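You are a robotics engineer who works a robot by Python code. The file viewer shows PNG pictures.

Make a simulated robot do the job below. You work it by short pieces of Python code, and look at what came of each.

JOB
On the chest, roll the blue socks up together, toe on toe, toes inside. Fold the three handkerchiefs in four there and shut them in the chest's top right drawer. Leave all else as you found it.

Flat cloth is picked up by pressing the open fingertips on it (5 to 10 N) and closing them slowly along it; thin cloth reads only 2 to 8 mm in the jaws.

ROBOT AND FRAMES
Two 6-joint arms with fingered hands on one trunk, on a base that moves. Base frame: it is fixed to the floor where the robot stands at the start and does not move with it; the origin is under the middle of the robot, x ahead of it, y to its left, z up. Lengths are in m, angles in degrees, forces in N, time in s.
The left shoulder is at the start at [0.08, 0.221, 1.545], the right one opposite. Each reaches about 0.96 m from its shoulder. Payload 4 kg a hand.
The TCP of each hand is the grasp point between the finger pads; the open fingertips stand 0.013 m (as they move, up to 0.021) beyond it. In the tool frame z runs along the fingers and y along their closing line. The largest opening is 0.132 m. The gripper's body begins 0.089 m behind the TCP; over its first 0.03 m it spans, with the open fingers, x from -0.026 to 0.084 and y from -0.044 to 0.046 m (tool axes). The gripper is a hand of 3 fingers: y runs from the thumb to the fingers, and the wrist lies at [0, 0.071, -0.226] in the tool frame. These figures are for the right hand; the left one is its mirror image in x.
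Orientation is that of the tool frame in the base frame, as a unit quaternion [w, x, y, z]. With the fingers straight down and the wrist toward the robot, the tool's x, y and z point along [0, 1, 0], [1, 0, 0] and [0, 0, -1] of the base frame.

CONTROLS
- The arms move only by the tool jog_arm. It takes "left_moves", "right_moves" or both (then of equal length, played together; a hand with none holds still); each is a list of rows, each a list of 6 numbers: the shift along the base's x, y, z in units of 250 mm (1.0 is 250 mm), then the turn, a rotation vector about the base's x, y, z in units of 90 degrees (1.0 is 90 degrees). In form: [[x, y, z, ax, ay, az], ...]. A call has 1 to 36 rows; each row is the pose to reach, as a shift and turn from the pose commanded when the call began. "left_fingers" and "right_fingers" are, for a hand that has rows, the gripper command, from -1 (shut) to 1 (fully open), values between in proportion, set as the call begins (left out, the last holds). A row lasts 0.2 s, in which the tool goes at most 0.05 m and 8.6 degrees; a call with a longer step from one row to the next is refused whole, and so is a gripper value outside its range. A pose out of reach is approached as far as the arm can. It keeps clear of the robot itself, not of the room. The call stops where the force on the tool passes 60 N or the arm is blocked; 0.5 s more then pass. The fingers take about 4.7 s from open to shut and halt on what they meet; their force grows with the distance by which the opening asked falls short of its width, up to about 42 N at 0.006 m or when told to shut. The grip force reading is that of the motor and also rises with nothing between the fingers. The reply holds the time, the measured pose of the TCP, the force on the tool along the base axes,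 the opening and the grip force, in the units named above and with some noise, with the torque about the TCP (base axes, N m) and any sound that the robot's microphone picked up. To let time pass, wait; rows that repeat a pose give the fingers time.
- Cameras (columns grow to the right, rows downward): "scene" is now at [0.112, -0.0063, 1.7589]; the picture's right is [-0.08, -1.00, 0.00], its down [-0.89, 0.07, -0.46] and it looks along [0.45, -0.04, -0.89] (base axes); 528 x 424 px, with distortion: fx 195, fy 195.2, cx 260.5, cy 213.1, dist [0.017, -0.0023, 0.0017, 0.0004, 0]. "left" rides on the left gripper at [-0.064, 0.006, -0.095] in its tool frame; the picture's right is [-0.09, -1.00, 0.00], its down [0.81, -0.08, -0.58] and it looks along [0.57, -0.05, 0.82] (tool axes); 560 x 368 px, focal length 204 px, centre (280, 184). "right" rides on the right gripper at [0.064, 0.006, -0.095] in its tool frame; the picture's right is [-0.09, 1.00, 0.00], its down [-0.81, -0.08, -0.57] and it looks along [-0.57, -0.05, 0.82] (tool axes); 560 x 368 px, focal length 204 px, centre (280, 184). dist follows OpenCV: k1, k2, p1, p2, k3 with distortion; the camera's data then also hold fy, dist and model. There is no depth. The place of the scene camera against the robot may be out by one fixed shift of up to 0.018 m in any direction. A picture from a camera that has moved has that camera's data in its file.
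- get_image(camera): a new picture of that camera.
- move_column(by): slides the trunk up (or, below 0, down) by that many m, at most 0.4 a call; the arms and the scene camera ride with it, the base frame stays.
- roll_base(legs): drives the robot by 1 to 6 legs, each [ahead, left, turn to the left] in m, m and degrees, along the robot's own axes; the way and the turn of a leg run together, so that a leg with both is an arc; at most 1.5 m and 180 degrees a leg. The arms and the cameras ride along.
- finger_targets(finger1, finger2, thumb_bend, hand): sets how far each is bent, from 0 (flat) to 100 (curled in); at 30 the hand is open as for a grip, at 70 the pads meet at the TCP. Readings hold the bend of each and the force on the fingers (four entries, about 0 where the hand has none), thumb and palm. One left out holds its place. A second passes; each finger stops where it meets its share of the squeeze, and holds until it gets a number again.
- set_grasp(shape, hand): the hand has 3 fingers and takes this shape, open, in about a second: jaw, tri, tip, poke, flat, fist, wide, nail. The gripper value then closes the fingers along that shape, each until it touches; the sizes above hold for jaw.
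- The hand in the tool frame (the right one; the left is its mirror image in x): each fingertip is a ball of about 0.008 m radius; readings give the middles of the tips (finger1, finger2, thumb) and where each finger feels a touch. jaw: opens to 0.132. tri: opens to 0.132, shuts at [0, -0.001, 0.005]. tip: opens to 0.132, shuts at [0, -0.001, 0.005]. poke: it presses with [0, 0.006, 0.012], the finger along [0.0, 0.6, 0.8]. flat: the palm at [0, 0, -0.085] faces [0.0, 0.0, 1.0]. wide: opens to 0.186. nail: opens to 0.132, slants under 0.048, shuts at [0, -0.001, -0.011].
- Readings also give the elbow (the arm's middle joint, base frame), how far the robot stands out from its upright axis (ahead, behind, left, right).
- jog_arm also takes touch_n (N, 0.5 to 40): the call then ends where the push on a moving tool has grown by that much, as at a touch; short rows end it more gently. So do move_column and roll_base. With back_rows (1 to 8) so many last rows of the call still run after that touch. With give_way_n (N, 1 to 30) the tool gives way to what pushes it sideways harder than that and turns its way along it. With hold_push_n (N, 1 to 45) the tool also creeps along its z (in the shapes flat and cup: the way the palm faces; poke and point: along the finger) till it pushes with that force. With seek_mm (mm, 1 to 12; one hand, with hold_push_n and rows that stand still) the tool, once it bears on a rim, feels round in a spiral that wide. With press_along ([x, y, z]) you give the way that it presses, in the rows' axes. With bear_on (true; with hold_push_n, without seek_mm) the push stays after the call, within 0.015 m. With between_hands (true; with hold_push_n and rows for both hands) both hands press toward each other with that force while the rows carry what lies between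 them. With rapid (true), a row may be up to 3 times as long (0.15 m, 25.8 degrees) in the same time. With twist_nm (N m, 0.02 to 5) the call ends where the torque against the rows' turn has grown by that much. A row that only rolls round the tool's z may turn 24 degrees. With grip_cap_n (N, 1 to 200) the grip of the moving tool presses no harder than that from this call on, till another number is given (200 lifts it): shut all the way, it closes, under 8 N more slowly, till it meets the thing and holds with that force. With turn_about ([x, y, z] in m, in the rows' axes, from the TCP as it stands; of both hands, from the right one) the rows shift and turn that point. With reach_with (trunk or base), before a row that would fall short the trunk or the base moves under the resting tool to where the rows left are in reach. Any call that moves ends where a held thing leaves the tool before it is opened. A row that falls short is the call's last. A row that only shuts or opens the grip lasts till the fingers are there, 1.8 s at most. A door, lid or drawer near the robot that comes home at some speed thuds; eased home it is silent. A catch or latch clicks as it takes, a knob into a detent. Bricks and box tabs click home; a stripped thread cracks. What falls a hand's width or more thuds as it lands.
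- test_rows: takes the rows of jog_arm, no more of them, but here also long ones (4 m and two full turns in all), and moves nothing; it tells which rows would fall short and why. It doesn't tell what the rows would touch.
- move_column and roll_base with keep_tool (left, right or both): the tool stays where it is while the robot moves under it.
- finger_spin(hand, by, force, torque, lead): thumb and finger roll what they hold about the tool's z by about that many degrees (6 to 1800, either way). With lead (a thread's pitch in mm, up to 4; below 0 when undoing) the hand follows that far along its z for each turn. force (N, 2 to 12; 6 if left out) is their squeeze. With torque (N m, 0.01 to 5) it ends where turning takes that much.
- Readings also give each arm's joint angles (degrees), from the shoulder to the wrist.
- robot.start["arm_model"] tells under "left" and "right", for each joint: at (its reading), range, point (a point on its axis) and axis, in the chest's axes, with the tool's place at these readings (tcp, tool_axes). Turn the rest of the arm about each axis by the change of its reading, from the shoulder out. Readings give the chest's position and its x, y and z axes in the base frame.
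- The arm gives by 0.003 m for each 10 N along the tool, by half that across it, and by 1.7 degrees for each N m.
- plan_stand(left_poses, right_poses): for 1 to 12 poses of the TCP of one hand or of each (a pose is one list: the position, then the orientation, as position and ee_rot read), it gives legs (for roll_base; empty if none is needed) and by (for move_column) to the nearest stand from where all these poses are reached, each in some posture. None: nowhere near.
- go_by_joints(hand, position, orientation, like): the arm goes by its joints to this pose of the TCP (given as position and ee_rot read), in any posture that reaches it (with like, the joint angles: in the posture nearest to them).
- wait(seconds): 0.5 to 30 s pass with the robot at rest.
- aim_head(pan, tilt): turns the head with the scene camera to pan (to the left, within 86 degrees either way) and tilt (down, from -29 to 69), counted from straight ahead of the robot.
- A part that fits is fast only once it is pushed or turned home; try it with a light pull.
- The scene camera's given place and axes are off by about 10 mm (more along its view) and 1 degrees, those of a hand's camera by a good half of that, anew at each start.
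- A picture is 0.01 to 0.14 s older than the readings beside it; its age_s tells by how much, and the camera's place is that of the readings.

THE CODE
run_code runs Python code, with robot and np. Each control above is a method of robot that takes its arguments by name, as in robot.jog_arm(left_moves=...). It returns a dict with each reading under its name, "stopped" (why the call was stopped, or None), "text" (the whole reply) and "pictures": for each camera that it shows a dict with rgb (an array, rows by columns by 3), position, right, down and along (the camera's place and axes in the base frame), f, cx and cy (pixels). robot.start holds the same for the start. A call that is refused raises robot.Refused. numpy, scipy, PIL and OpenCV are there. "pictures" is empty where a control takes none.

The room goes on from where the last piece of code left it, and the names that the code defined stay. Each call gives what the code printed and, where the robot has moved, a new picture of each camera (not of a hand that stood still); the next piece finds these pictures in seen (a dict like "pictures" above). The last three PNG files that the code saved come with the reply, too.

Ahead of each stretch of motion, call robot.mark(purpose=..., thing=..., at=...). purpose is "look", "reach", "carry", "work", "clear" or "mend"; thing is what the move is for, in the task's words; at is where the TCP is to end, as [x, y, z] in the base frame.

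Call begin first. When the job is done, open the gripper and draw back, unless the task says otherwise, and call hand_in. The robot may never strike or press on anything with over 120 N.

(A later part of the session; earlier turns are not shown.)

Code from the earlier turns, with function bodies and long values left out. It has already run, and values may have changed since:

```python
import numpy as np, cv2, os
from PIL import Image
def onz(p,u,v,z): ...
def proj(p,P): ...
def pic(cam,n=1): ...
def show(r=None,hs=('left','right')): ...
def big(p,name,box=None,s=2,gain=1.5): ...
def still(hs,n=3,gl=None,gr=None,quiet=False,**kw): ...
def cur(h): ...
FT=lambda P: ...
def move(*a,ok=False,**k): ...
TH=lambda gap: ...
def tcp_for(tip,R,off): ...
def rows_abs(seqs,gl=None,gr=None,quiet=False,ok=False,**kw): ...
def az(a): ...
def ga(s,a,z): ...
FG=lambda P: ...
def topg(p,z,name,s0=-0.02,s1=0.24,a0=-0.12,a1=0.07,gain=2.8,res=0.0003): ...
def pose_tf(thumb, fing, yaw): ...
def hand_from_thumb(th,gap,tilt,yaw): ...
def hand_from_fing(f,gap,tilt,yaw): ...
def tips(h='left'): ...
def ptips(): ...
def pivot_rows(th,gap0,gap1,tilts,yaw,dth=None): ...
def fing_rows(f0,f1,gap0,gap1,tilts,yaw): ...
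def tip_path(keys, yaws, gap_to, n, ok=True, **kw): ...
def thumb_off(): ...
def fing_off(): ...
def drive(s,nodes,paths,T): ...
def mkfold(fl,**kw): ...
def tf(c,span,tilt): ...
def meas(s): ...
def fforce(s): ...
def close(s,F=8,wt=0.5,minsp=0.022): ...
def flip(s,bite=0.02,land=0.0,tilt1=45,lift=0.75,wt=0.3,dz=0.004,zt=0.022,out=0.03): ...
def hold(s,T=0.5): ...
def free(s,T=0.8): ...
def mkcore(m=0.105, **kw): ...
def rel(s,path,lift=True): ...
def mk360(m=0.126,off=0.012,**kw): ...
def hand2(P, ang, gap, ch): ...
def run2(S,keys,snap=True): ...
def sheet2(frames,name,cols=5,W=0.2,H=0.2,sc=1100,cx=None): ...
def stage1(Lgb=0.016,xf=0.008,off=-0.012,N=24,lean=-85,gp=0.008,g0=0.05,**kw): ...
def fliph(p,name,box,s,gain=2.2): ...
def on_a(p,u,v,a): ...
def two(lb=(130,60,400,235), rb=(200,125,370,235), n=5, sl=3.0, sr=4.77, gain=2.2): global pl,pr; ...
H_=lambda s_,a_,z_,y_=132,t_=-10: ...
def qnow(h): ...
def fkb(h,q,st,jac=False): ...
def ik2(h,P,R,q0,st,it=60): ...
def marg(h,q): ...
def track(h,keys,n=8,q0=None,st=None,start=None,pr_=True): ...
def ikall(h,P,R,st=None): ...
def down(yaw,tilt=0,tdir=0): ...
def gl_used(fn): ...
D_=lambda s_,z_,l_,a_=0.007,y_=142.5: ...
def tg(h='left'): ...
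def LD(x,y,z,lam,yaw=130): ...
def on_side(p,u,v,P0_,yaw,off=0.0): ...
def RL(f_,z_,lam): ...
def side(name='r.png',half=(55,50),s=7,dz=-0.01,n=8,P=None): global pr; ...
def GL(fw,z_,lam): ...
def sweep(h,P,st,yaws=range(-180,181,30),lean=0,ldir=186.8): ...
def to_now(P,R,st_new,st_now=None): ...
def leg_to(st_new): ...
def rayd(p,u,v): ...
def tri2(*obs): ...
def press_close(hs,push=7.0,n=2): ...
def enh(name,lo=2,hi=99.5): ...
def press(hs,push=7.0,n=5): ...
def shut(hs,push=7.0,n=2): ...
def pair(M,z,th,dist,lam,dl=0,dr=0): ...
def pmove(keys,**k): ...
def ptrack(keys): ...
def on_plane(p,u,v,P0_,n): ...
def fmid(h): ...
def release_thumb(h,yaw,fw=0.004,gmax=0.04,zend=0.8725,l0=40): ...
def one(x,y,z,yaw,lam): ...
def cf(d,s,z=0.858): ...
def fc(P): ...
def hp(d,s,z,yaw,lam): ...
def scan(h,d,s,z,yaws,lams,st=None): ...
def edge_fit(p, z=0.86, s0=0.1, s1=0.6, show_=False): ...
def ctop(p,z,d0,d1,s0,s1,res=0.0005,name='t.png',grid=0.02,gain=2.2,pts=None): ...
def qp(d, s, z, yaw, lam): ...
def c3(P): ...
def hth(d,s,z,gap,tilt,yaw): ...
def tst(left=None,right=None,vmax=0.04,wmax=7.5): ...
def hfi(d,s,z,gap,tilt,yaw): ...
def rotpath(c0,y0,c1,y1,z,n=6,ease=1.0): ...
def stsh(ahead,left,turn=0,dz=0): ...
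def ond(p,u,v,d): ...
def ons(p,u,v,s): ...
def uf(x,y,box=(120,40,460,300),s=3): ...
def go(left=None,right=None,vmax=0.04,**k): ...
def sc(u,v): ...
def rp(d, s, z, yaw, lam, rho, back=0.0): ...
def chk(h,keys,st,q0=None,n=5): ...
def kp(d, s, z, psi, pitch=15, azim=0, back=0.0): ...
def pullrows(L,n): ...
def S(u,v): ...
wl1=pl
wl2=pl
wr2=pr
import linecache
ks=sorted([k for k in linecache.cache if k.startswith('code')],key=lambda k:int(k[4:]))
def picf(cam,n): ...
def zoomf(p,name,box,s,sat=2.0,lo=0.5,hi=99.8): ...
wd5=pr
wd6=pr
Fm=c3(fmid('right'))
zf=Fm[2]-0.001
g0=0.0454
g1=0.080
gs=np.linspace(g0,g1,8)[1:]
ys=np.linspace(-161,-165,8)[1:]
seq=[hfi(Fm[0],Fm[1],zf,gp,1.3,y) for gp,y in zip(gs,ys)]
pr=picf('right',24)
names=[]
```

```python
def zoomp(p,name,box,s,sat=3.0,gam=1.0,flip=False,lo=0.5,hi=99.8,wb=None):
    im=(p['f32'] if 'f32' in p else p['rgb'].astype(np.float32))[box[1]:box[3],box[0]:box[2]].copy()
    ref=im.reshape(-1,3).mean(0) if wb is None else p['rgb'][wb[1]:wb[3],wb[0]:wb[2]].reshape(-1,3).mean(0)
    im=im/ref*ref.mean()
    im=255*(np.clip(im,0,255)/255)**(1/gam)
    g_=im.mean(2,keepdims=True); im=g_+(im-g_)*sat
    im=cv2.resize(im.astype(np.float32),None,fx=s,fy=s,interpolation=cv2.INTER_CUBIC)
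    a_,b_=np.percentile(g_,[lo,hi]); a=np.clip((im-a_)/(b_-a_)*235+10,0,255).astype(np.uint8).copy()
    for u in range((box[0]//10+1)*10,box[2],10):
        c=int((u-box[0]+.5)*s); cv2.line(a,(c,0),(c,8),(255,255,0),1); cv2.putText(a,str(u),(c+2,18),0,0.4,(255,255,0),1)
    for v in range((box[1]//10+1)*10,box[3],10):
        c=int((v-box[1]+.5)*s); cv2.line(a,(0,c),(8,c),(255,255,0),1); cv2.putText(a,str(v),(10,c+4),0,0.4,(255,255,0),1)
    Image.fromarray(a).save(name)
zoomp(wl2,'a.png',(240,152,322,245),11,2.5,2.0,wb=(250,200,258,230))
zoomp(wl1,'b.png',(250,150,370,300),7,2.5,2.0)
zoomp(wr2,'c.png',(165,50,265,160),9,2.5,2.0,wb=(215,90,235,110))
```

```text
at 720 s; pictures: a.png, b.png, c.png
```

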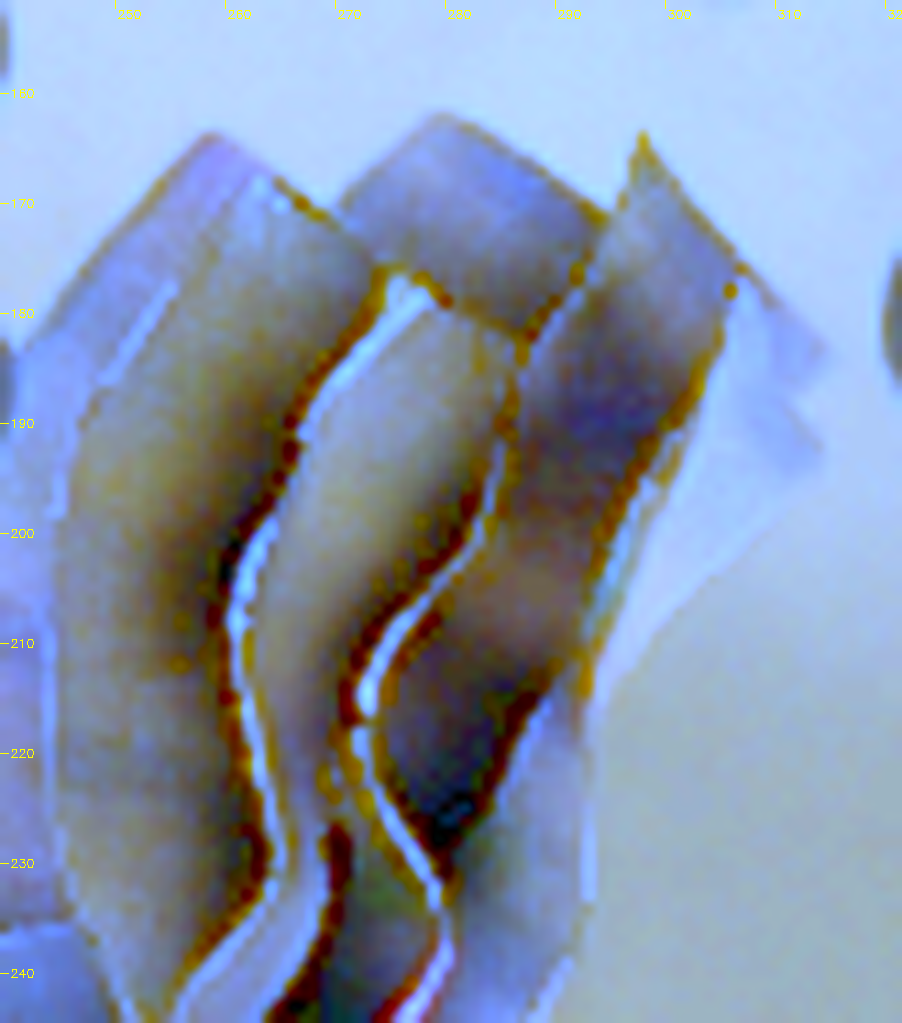

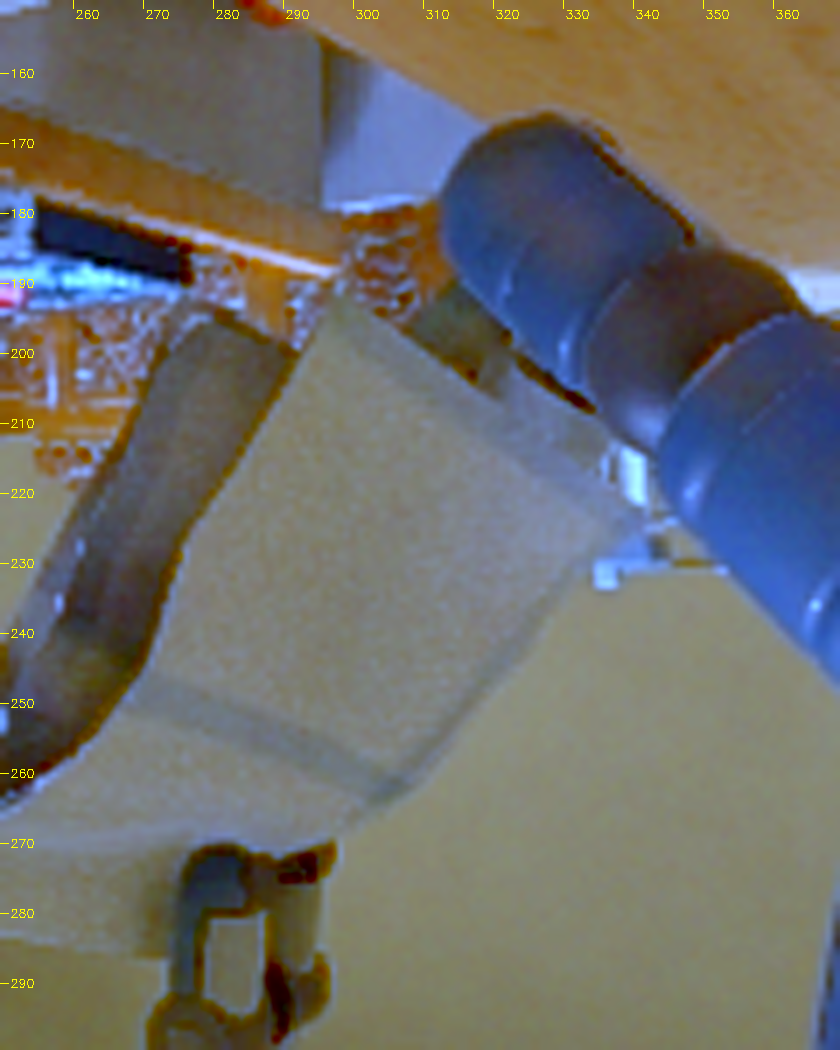

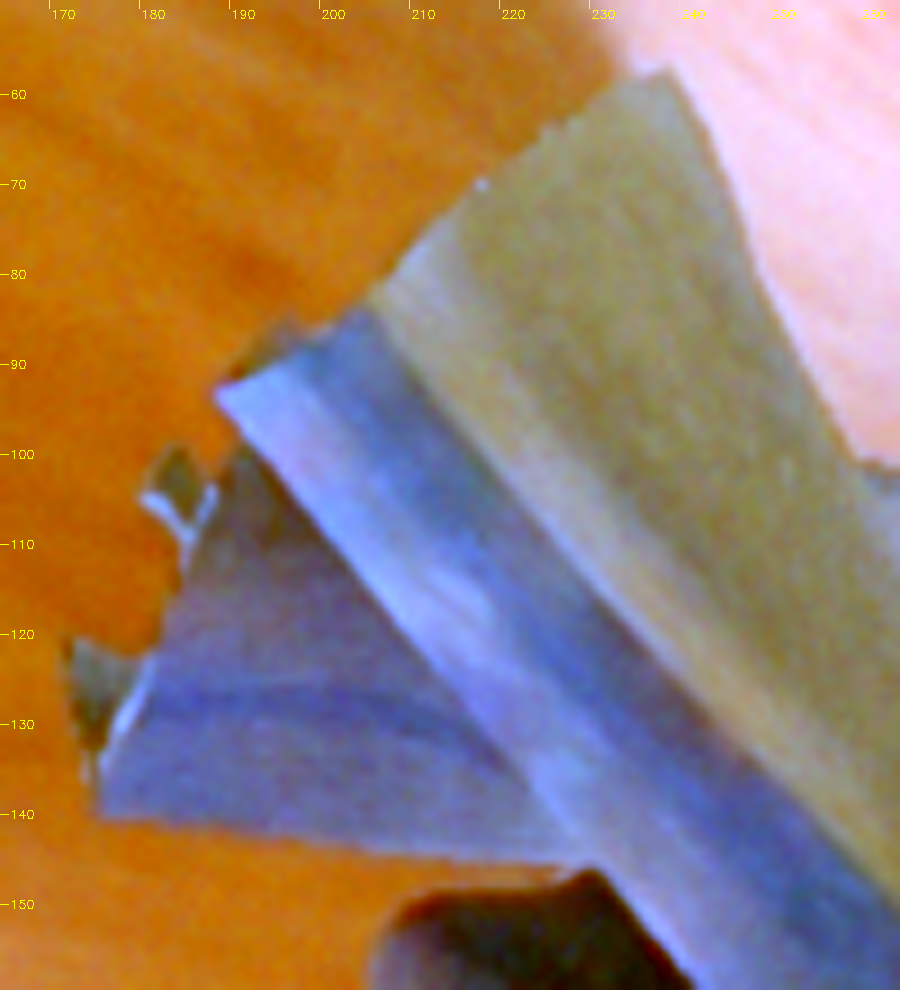

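```python
pr=picf('right',40); wd7=pr
print([proj(pr,t).round(1) for t in tips('right')])
zoomp(pr,'a.png',(185,125,345,205),7,2.5,1.6)
for nm,(u,v) in {'tip':(251,186),'far':(238.5,167),'near':(267,171),'A':(205,152),'D':(193,143)}.items():
    print(nm,[c3(onz(pr,u+4,v+1.2,z)) for z in (0.702,0.708,0.714)])
# A edge by triangulating the stripe end and A corner between earlier views
print('A corner',[ (c3(X),e) for X,e in [tri2((wd5,213.5+4,87+1.2),(wd6,179+4,134+1.2))]])
print('stripe end',[ (c3(X),e) for X,e in [tri2((wd5,236.5+4,167+1.2),(wd6,267+4,157+1.2))]])
print('tip',[ (c3(X),e) for X,e in [tri2((wd5,197.5+4,134+1.2),(pr,251+4,186+1.2))]])
```

```text
[array([[366.2, 148.8]]), array([[362.3, 184.8]]), array([[198.2, 182.2]])]
tip [array([-0.0962,  0.54  ,  0.702 ]), array([-0.0962,  0.5444,  0.708 ]), array([-0.0962,  0.5487,  0.714 ])]
far [array([-0.0873,  0.5529,  0.702 ]), array([-0.0878,  0.5565,  0.708 ]), array([-0.0883,  0.5602,  0.714 ])]
near [array([-0.1047,  0.5528,  0.702 ]), array([-0.1042,  0.5564,  0.708 ]), array([-0.1037,  0.5601,  0.714 ])]
A [array([-0.0678,  0.5598,  0.702 ]), array([-0.0694,  0.5631,  0.708 ]), array([-0.071 ,  0.5663,  0.714 ])]
D [array([-0.0614,  0.5644,  0.702 ]), array([-0.0634,  0.5674,  0.708 ]), array([-0.0653,  0.5704,  0.714 ])]
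A corner [(array([-0.0653,  0.5597,  0.7015]), [0.0, 0.0])]
stripe end [(array([-0.1192,  0.5675,  0.7218]), [0.0008, 0.0008])]
tip [(array([-0.0966,  0.5392,  0.7022]), [0.0009, 0.0009])]
at 720 s; pictures: a.png
```

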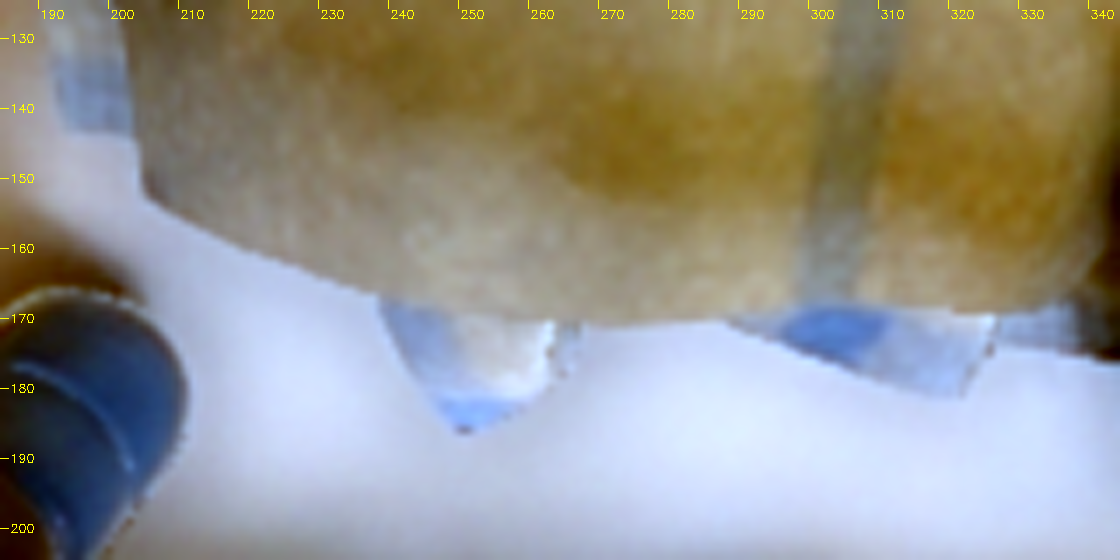

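```python
Fm=c3(fmid('right')); print(Fm)
spec=[(0.718,0.075,1.3,-164),(0.724,0.070,1.5,-162),(0.726,0.064,2,-160),(0.726,0.059,2.4,-158),(0.725,0.053,2.6,-156.5),(0.722,0.048,2.6,-155)]
seq=[hfi(-0.155,0.569,z,gp,tl,y) for z,gp,tl,y in spec]+[hth(-0.0962,0.542,z,0.048,2.6,-155) for z in (0.717,0.713)]
robot.mark(purpose='mend',thing='white handkerchief (stray corner)',at=[float(v) for v in seq[-1][0]])
r=rows_abs({'right':seq},gr=0.048)
print([c3(t) for t in tips('right')])
press(['right'],5.0,3); show(hs=['right']); print([c3(t) for t in tips('right')])
pr=picf('right',24); zoomp(pr,'a.png',(185,125,345,205),7,2.5,1.6)
```

```text
[-0.1551  0.5693  0.711 ]
t 722.6 stopped None stand [0.0677, 0.2393, -5.9] 1.4703
  right [0.4535 0.0716 0.7184] yaw -147 z [-0.04 -0.02 -1.  ] F [-0.1, -0.2, 0.1] gap 0.0473 gf 0.1 ff [0.0, 0.0, 0.0, 0.0, 0.0, 0.0] q [-10.9, -11.5, 0.0, 82.4, 26.8, -39.7, 136.1]
[array([-0.149 ,  0.5804,  0.7138]), array([-0.1601,  0.5588,  0.7153]), array([-0.0957,  0.5428,  0.7127])]
pressed {'right': (0.7149, 4.7)}
t 723.7 stopped None stand [0.0677, 0.2393, -5.9] 1.4704
  right [0.4531 0.0719 0.7149] yaw -147 z [-0.03 -0.02 -1.  ] F [-0.4, -0.5, 4.7] gap 0.0473 gf 0.0 ff [0.0, 0.0, 0.0, 0.0, 2.6, 0.0] q [-11.0, -11.3, 0.0, 81.5, 27.2, -38.9, 135.6]
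  * right_touch: [-, -, [0.0011, -0.0356, 0.0144]]
[array([-0.1501,  0.5803,  0.7109]), array([-0.1604,  0.5584,  0.7116]), array([-0.0973,  0.5426,  0.7097])]
at 724 s; pictures: scene, right, a.png
```

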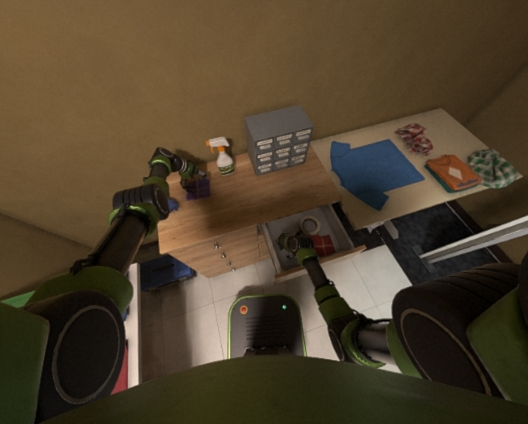

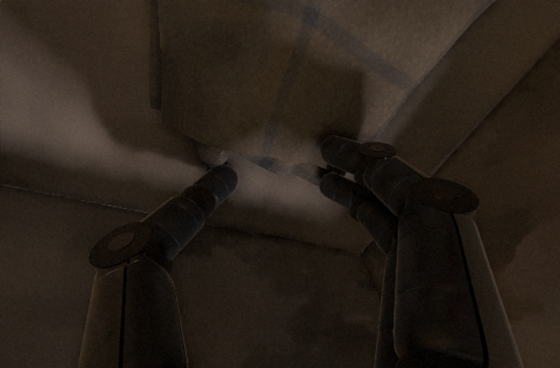

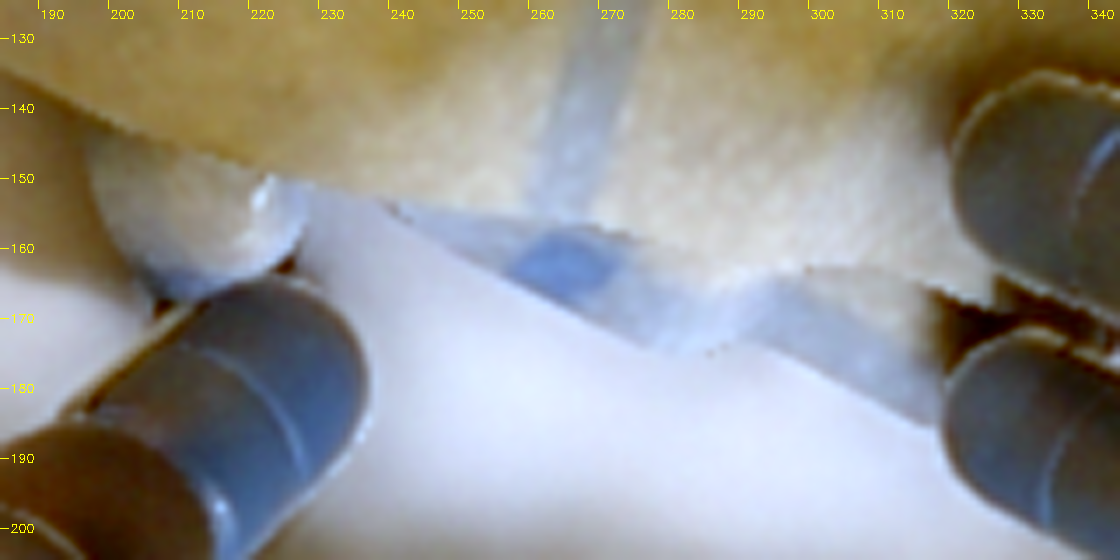

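```python
Fm=np.array([-0.1552,0.5693])
def spread(path,z=0.7105,tl=2.2):
    out=[]
    for d,s in path:
        v=Fm-np.array([d,s]); gp=np.hypot(*v)-0.0165; y=-np.degrees(np.arctan2(v[1],v[0]))
        out.append((hfi(Fm[0],Fm[1],z,gp,tl*0.064/(gp+0.0165),y),gp,y))
    return out
S_=spread([(-0.0955,0.546),(-0.091,0.548),(-0.086,0.549),(-0.081,0.549),(-0.078,0.549)])
print([(round(g_,4),round(y,1)) for _,g_,y in S_])
r=rows_abs({'right':[x[0] for x in S_]},gr=S_[-1][1]+0.002,hold_push_n=4.5)
print([c3(t) for t in tips('right')])
pr=picf('right',24); zoomp(pr,'a.png',(160,115,345,205),6,2.5,1.6)
```

```text
[(np.float64(0.0476), np.float64(-158.7)), (np.float64(0.0511), np.float64(-161.6)), (np.float64(0.0556), np.float64(-163.7)), (np.float64(0.0604), np.float64(-164.7)), (np.float64(0.0633), np.float64(-165.3))]
t 725.5 stopped None stand [0.0677, 0.2393, -5.9] 1.4704
  right [0.4626 0.07   0.7143] yaw -157 z [-0.03 -0.01 -1.  ] F [-1.1, -0.7, 6.0] gap 0.0538 gf 0.1 ff [0.0, 0.0, 0.0, 0.1, 4.2, 0.0] q [-12.5, -10.7, 0.0, 80.8, 17.7, -34.2, 152.4]
  * right_touch: [-, -, [0.0005, -0.0376, 0.0137]]
[array([-0.1496,  0.5796,  0.7108]), array([-0.1537,  0.5568,  0.7102]), array([-0.0828,  0.5507,  0.7104])]
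at 726 s; pictures: scene, right, a.png
```

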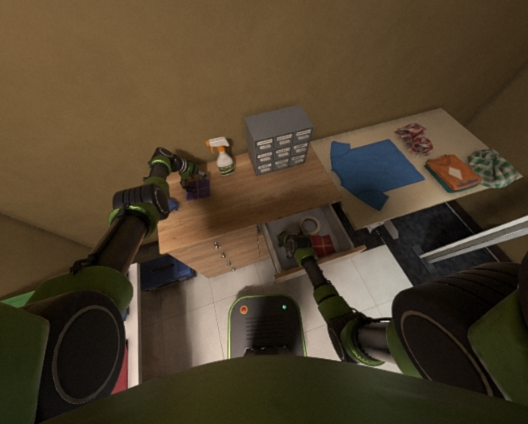

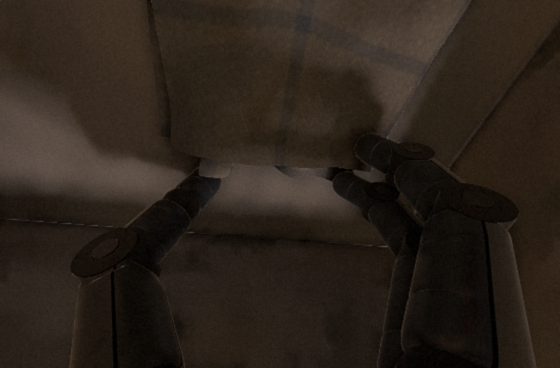

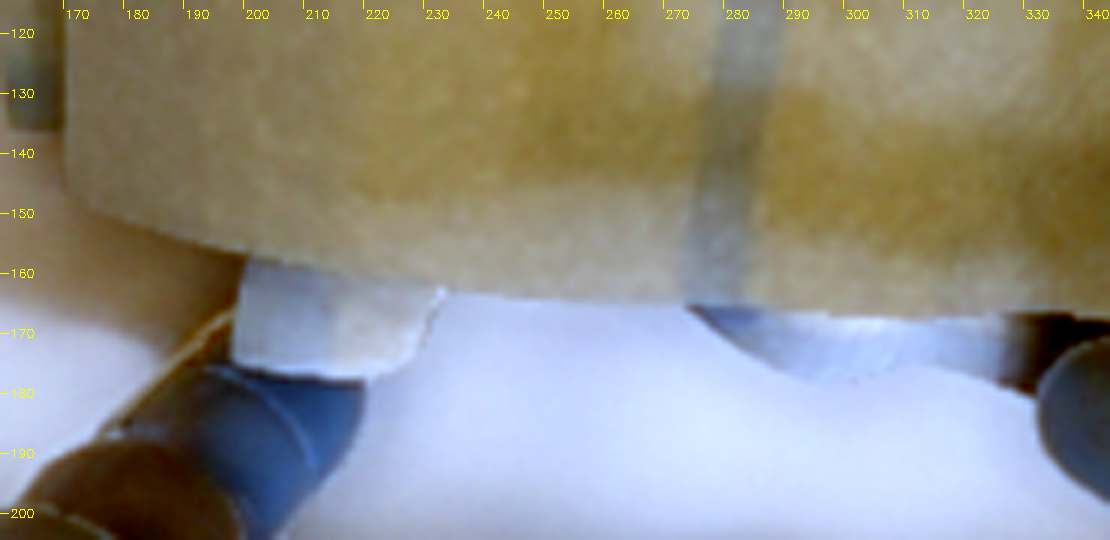

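```python
P,R=cur('right')
r=rows_abs({'right':[(P+np.array([0,0,z]),R) for z in (0.006,0.013,0.018)]})
print([c3(t) for t in tips('right')])
pr=picf('right',30); wd8=pr; zoomp(pr,'a.png',(160,105,345,205),6,2.5,1.6)
ctop(pr,0.703,-0.2,-0.03,0.50,0.64,0.0002,'t.png',gain=3.0,grid=0.01,pts=[t*[1,1,0]+[0,0,0.703] for t in tips('right')]); enh('t.png',0.5,99.5)
```

```text
t 726.9 stopped None stand [0.0677, 0.2393, -5.9] 1.4703
  right [0.4616 0.0702 0.7299] yaw -157 z [-0.03 -0.01 -1.  ] F [-0.2, -0.4, -0.7] gap 0.0658 gf 0.1 ff [0.0, 0.0, 0.0, 0.0, 0.0, 0.0] q [-12.5, -11.9, 0.0, 84.8, 16.6, -37.0, 153.9]
[array([-0.1534,  0.5804,  0.7265]), array([-0.1591,  0.5568,  0.7257]), array([-0.0762,  0.5486,  0.7227])]
at 727 s; pictures: scene, right, a.png, t.png
```

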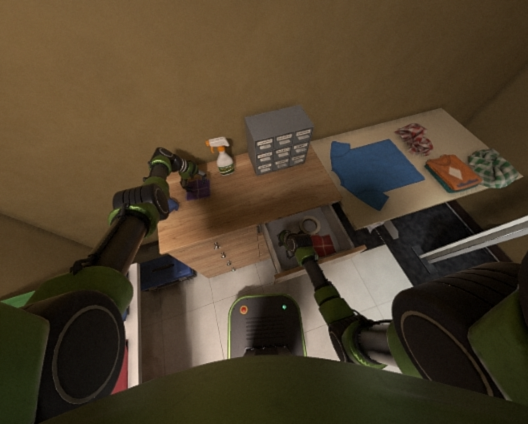

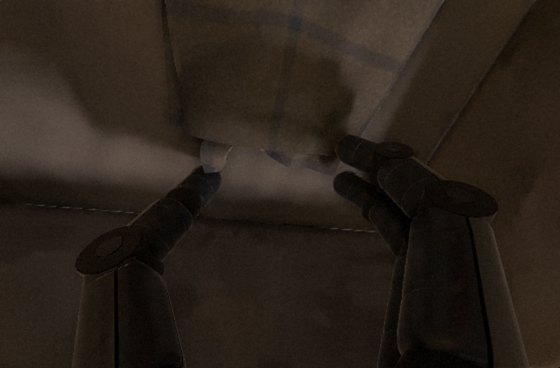

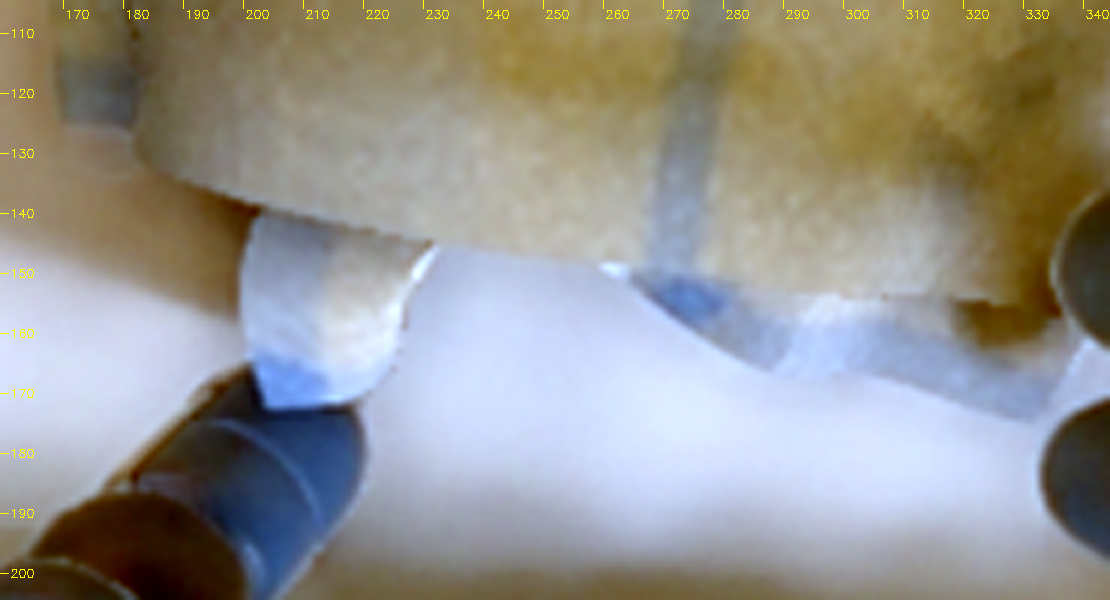

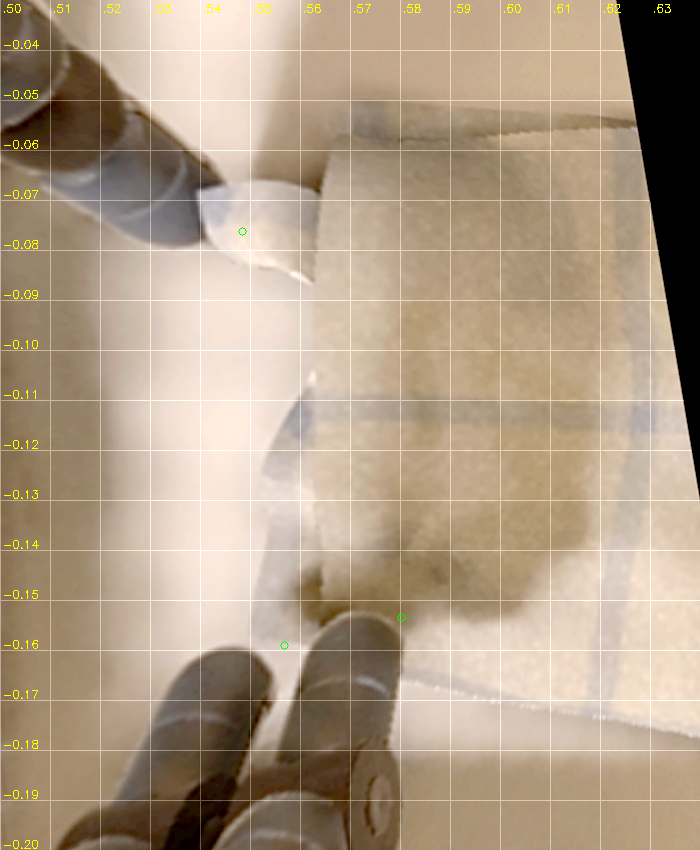

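```python
gp=0.0658
seq=[hth(d,s,z,gp,tl,-165) for d,s,z,tl in [(-0.070,0.5485,0.722,3),(-0.063,0.548,0.7205,4),(-0.056,0.547,0.719,5),(-0.051,0.543,0.7175,6),(-0.048,0.537,0.7165,6.5),(-0.047,0.532,0.7165,6.5)]]
r=rows_abs({'right':seq})
print([c3(t) for t in tips('right')])
pr=picf('right',30); wd9=pr; zoomp(pr,'a.png',(160,85,345,205),6,2.5,1.6)
ctop(pr,0.703,-0.2,-0.01,0.50,0.64,0.0002,'t.png',gain=3.0,grid=0.01,pts=[t*[1,1,0]+[0,0,0.703] for t in tips('right')]); enh('t.png',0.5,99.5)
```

```text
t 728.7 stopped None stand [0.0677, 0.2393, -5.9] 1.4703
  right [0.4886 0.0902 0.7253] yaw -157 z [-0.11 -0.05 -0.99] F [-0.4, -0.4, 0.0] gap 0.0655 gf 0.1 ff [0.0, 0.1, 0.0, 0.0, 0.1, 0.0] q [-16.5, -4.8, 0.0, 78.1, 10.3, -40.8, 161.4]
[array([-0.1238,  0.5649,  0.7253]), array([-0.1297,  0.5414,  0.7244]), array([-0.0474,  0.5325,  0.7146])]
at 729 s; pictures: scene, right, a.png, t.png
```

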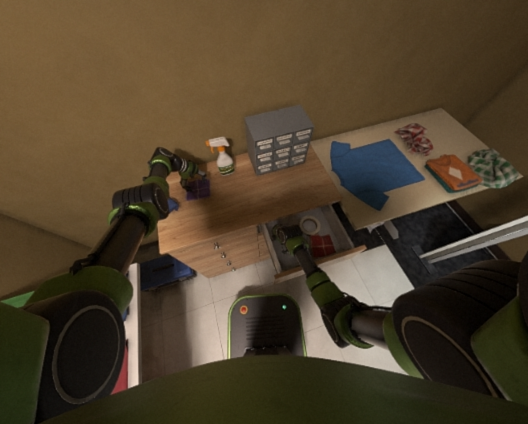

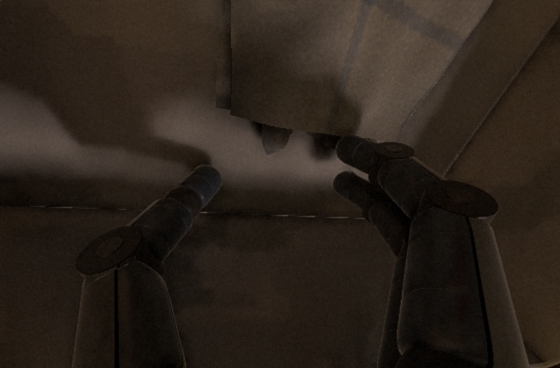

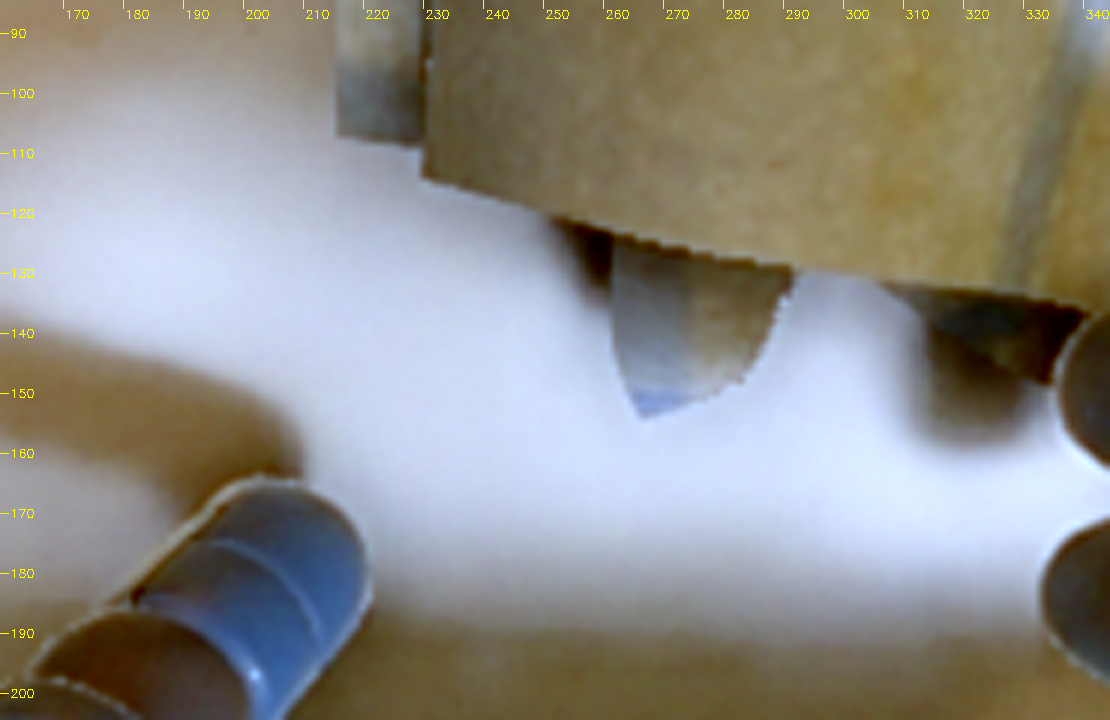

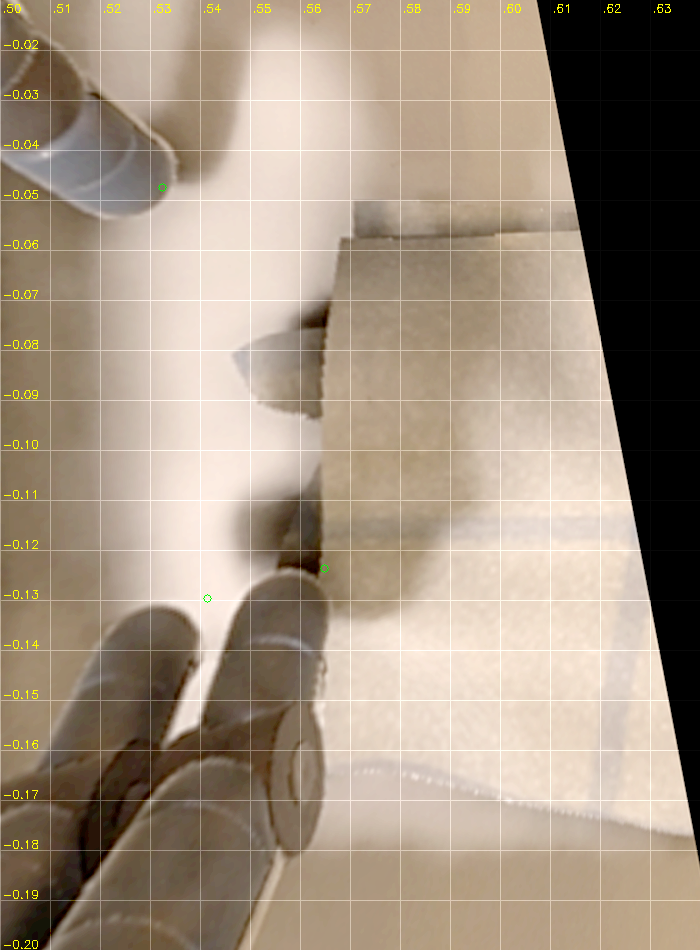

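```python
def handpts(h='right'):
    pts=[]
    for z in np.linspace(-0.089,-0.138,6):
        for x in (-0.028,0.028):
            for y in (-0.046,0,0.046): pts.append((x,y,z))
    for z in (-0.089,-0.104,-0.119):
        for x in (0.055,0.084):
            for y in (-0.025,0.03): pts.append((x,y,z))
    a_=np.array([0,0.0,-0.138]); b_=np.array([0,0.071,-0.226]); u_=(b_-a_)/np.linalg.norm(b_-a_); v_=np.array([1.,0,0]); w_=np.cross(u_,v_)
    for t in np.linspace(0.15,1.2,8):
        for th in np.linspace(0,2*np.pi,12,endpoint=False): pts.append(a_+(b_-a_)*t+0.045*(np.cos(th)*v_+np.sin(th)*w_))
    pts=np.array(pts)
    if h=='left': pts[:,0]*=-1
    return pts
HP=handpts()
def bdist(X,lo,hi):
    return np.linalg.norm(np.maximum(np.maximum(np.array(lo)-X,X-np.array(hi)),0),axis=1).min()
def clear(PR):
    X=np.array([c3(PR[0]+PR[1]@p) for p in HP])
    return dict(slab=round(bdist(X,(0,0,0.832),(0.45,0.9,0.862)),3),front=round(bdist(X,(-0.262,0.45,0.66),(-0.222,0.89,0.836)),3),lw=round(bdist(X,(-0.24,0.485,0.7),(0.1,0.503,0.812)),3),rw=round(bdist(X,(-0.24,0.83,0.7),(0.1,0.85,0.812)),3))
def rth(d,s,z,yaw,lam,rho,gap):
    P,R=rp(0,0,0,yaw,lam,rho); return (cf(d,s,z)-R@np.array([0,-(gap/2+0.0085),0.0045]),R)
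def lamfor(rho,gap): return -np.degrees(np.arcsin(0.012*np.tan(np.radians(rho))/(gap+0.0165)))
gp=0.055
K1=[rp(-0.10,0.565,0.742,-150,-4,4),rp(-0.10,0.60,0.745,-118,-3,14),rth(-0.087,0.579,0.735,-92,lamfor(20,gp),20,gp),rth(-0.087,0.579,0.716,-90,lamfor(20,gp),20,gp)]
K2=[rth(d,s,0.712,-90,lamfor(r_,gp),r_,gp) for d,s,r_ in [(-0.078,0.567,23),(-0.06,0.56,29),(-0.038,0.559,36),(-0.015,0.559,43)]]
for k in K1+K2: print(c3(k[0]),clear(k),[c3(k[0]+k[1]@np.array(t)) for t in ([-0.012,gp/2+0.008,0.005],)])
o=track('right',K1+K2); print(tst(None,K1+K2))
```

```text
[-0.0999  0.5645  0.747 ] {'slab': np.float64(0.034), 'front': np.float64(0.071), 'lw': np.float64(0.019), 'rw': np.float64(0.189)} [array([-0.1367,  0.5722,  0.7436])]
[-0.1009  0.5992  0.7498] {'slab': np.float64(0.034), 'front': np.float64(0.056), 'lw': np.float64(0.033), 'rw': np.float64(0.186)} [array([-0.1273,  0.6256,  0.7439])]
[-0.0905  0.6146  0.7413] {'slab': np.float64(0.04), 'front': np.float64(0.049), 'lw': np.float64(0.058), 'rw': np.float64(0.172)} [array([-0.1021,  0.6499,  0.7345])]
[-0.0893  0.6147  0.7223] {'slab': np.float64(0.04), 'front': np.float64(0.041), 'lw': np.float64(0.059), 'rw': np.float64(0.158)} [array([-0.0996,  0.6504,  0.7155])]
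[-0.0808  0.6026  0.7185] {'slab': np.float64(0.037), 'front': np.float64(0.039), 'lw': np.float64(0.045), 'rw': np.float64(0.166)} [array([-0.0908,  0.6384,  0.7115])]
[-0.0638  0.5954  0.7188] {'slab': np.float64(0.032), 'front': np.float64(0.037), 'lw': np.float64(0.035), 'rw': np.float64(0.17)} [array([-0.0735,  0.6312,  0.7116])]
[-0.0432  0.5942  0.7192] {'slab': np.float64(0.025), 'front': np.float64(0.031), 'lw': np.float64(0.029), 'rw': np.float64(0.169)} [array([-0.0525,  0.63  ,  0.7116])]
[-0.0219  0.5939  0.7194] {'slab': np.float64(0.018), 'front': np.float64(0.022), 'lw': np.float64(0.024), 'rw': np.float64(0.169)} [array([-0.0311,  0.6297,  0.7116])]
   right [0.48  0.067 0.747] [-12  -9  86  22 -45 135] err 0.000 dq 4 margin 14 elbow [0.11 0.01 1.09] wrist [0.43 0.05 0.98]
   right [0.484 0.033 0.75 ] [ -2 -12  87  38 -57  85] err 0.000 dq 7 margin 43 elbow [0.09 0.02 1.1 ] wrist [ 0.41 -0.    0.97]
   right [0.496 0.019 0.741] [  6  -8  81  43 -73  52] err 0.000 dq 5 margin 42 elbow [0.11 0.02 1.09] wrist [ 0.42 -0.05  0.96]
   right [0.497 0.019 0.722] [  6  -6  75  43 -72  48] err 0.000 dq 1 margin 43 elbow [0.13 0.01 1.09] wrist [ 0.43 -0.05  0.94]
   right [0.504 0.032 0.718] [  3  -7  74  45 -67  47] err 0.000 dq 1 margin 44 elbow [0.12 0.01 1.09] wrist [ 0.42 -0.03  0.93]
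   right [0.52  0.042 0.719] [  1  -7  73  49 -60  42] err 0.000 dq 1 margin 49 elbow [0.12 0.01 1.09] wrist [ 0.42 -0.02  0.92]
   right [0.54  0.046 0.719] [  0  -7  70  55 -52  34] err 0.000 dq 1 margin 56 elbow [0.12 0.01 1.09] wrist [ 0.41 -0.02  0.91]
   right [0.561 0.049 0.719] [ -2  -5  65  63 -45  23] err 0.000 dq 2 margin 59 elbow [0.13 0.01 1.09] wrist [ 0.41 -0.01  0.89]
every row is in reach
at 729 s; pictures: scene
```

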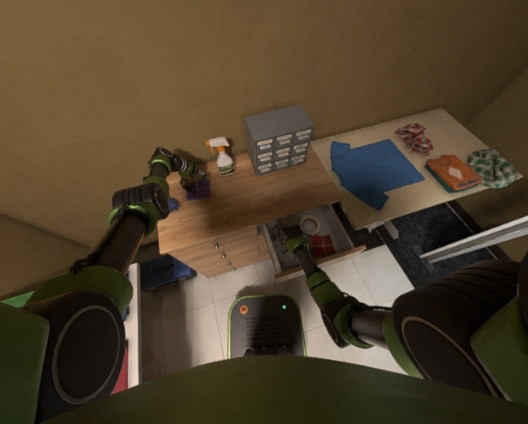

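```python
robot.mark(purpose='reach',thing='white handkerchief (slide it to the back of the drawer)',at=[float(v) for v in K1[-1][0]])
r=go(None,[hth(-0.054,0.536,0.731,0.063,5,-162)]+K1,0.025,gr=gp,quiet=True)
r=still(['left','right'],n=4,hold_push_n=4.0,press_along=[0,0,-1])
print([c3(t) for t in tips('right')],[c3(t) for t in tips('left')])
pr=picf('right',16); zoomp(pr,'a.png',(110,40,440,260),3.3,2.0,1.6)
pl=pic('left',6); ctop(pl,0.865,0.19,0.37,0.12,0.31,0.0003,'t.png',pts=[t*[1,1,0]+[0,0,0.865] for t in tips('left')])
```

```text
t 733.1 stopped None stand [0.0677, 0.2393, -5.9] 1.4704
  left [0.8177 0.4685 0.8787] yaw 112 z [-0. -0. -1.] F [-0.1, 0.1, -0.3] gap 0.0599 gf 0.1 ff [0.0, 0.0, 0.0, 0.1, 0.1, 0.1] q [13.4, 53.0, 0.0, 13.9, 44.4, -63.4, 85.2]
  right [0.496  0.0189 0.7184] yaw -83 z [ 0.34 -0.01 -0.94] F [-0.4, -0.4, 2.4] gap 0.0557 gf 0.1 ff [0.0, 0.0, 0.0, 0.1, 0.0, 0.1] q [6.1, -6.1, 0.0, 75.0, 43.7, -71.3, 47.6]
  * left hand out of reach, approached as far as the arm can: row 4 (row 4: the arm is stretched; short by 0.0 m and 0.0 degrees)
[array([-0.0776,  0.6505,  0.7195]), array([-0.1004,  0.6502,  0.7123]), array([-0.0888,  0.578 ,  0.7131])] [array([0.2952, 0.176 , 0.8737]), array([0.2719, 0.1821, 0.8733]), array([0.3019, 0.2534, 0.8739])]
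at 733 s; pictures: scene, right, left, a.png, t.png
```

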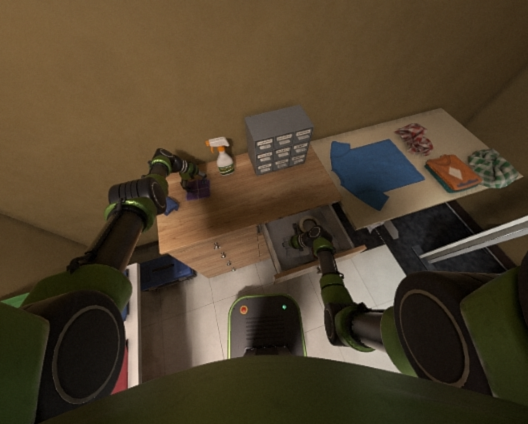

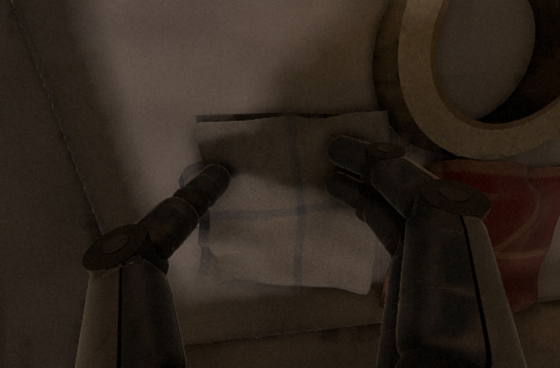

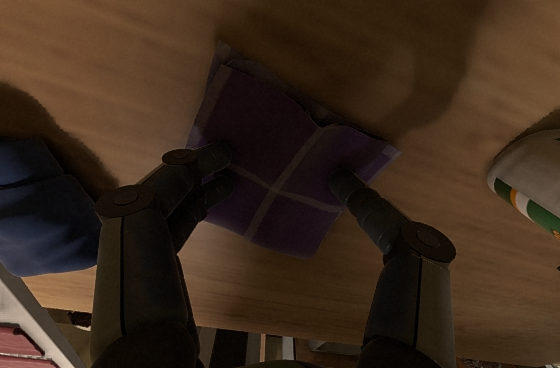

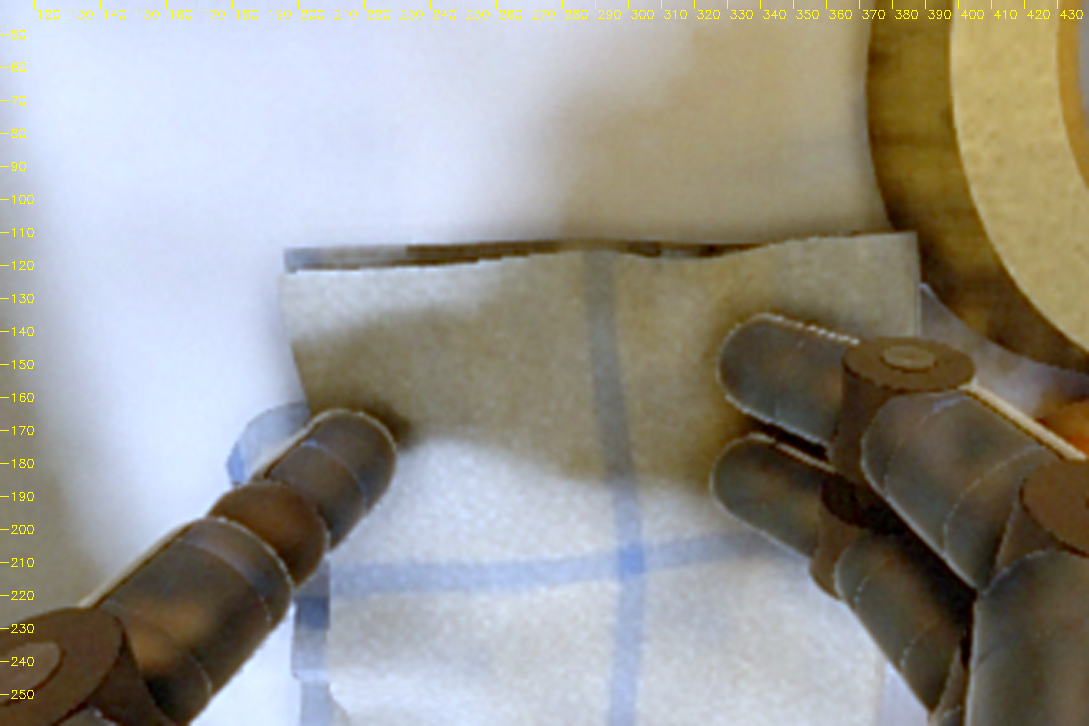

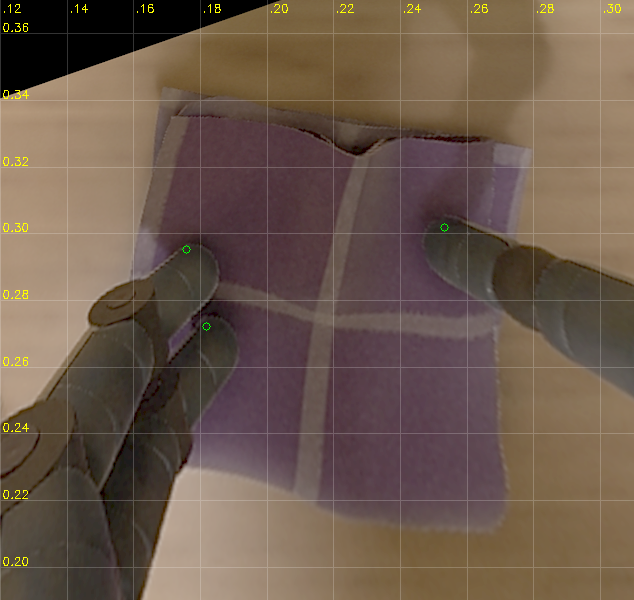

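```python
zl=0.8753
K2=[rth(d,s,0.7115,-90,lamfor(r_,gp),r_,gp) for d,s,r_ in [(-0.087,0.576,21),(-0.072,0.562,26),(-0.044,0.559,35),(-0.016,0.559,43)]]
KL=[hp(0.284,0.217,zl,104,0),hp(0.21,0.25,zl,106.5,0),hp(0.12,0.295,zl,110,0),hp(0.041,0.33,zl,112.5,0)]
print(tst(KL,K2,0.018))
robot.mark(purpose='carry',thing='white handkerchief (to the back of the drawer); purple handkerchief (slide to the edge)',at=[float(v) for v in K2[-1][0]])
r=go(KL,K2,0.018)
print([c3(t) for t in tips('right')],[c3(t) for t in tips('left')])
pr=picf('right',16); zoomp(pr,'a.png',(110,40,440,300),3.3,2.0,1.6)
pl=pic('left',6); ctop(pl,0.865,-0.06,0.12,0.23,0.42,0.0003,'t.png',pts=[t*[1,1,0]+[0,0,0.865] for t in tips('left')])
ps=pic('scene',12); big(ps,'s.png',(200,180,345,285),7,1.8)
```

```text
every row is in reach
t 737.3 stopped None stand [0.0677, 0.2393, -5.9] 1.47
  left [0.585  0.3195 0.8771] yaw 121 z [ 0.  0. -1.] F [0.3, 0.8, 1.5] gap 0.0599 gf 0.0 ff [0.0, 0.0, 0.0, 0.0, 0.1, 0.1] q [-5.1, -0.1, 0.0, 97.7, 30.5, -71.1, 128.3]
  right [0.5603 0.0482 0.7189] yaw -88 z [ 0.69 -0.06 -0.72] F [-0.5, 0.1, 4.4] gap 0.0554 gf 0.2 ff [0.0, 0.0, 0.1, 0.0, 0.1, 0.0] q [-1.3, -5.6, 0.0, 65.7, 63.9, -44.7, 22.9]
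[array([-0.0138,  0.631 ,  0.7275]), array([-0.0319,  0.6305,  0.7118]), array([-0.0161,  0.5597,  0.7124])] [array([0.0374, 0.2899, 0.8723]), array([0.0154, 0.2994, 0.8717]), array([0.0556, 0.3654, 0.8722])]
at 737 s; pictures: scene, right, left, a.png, t.png, s.png
```

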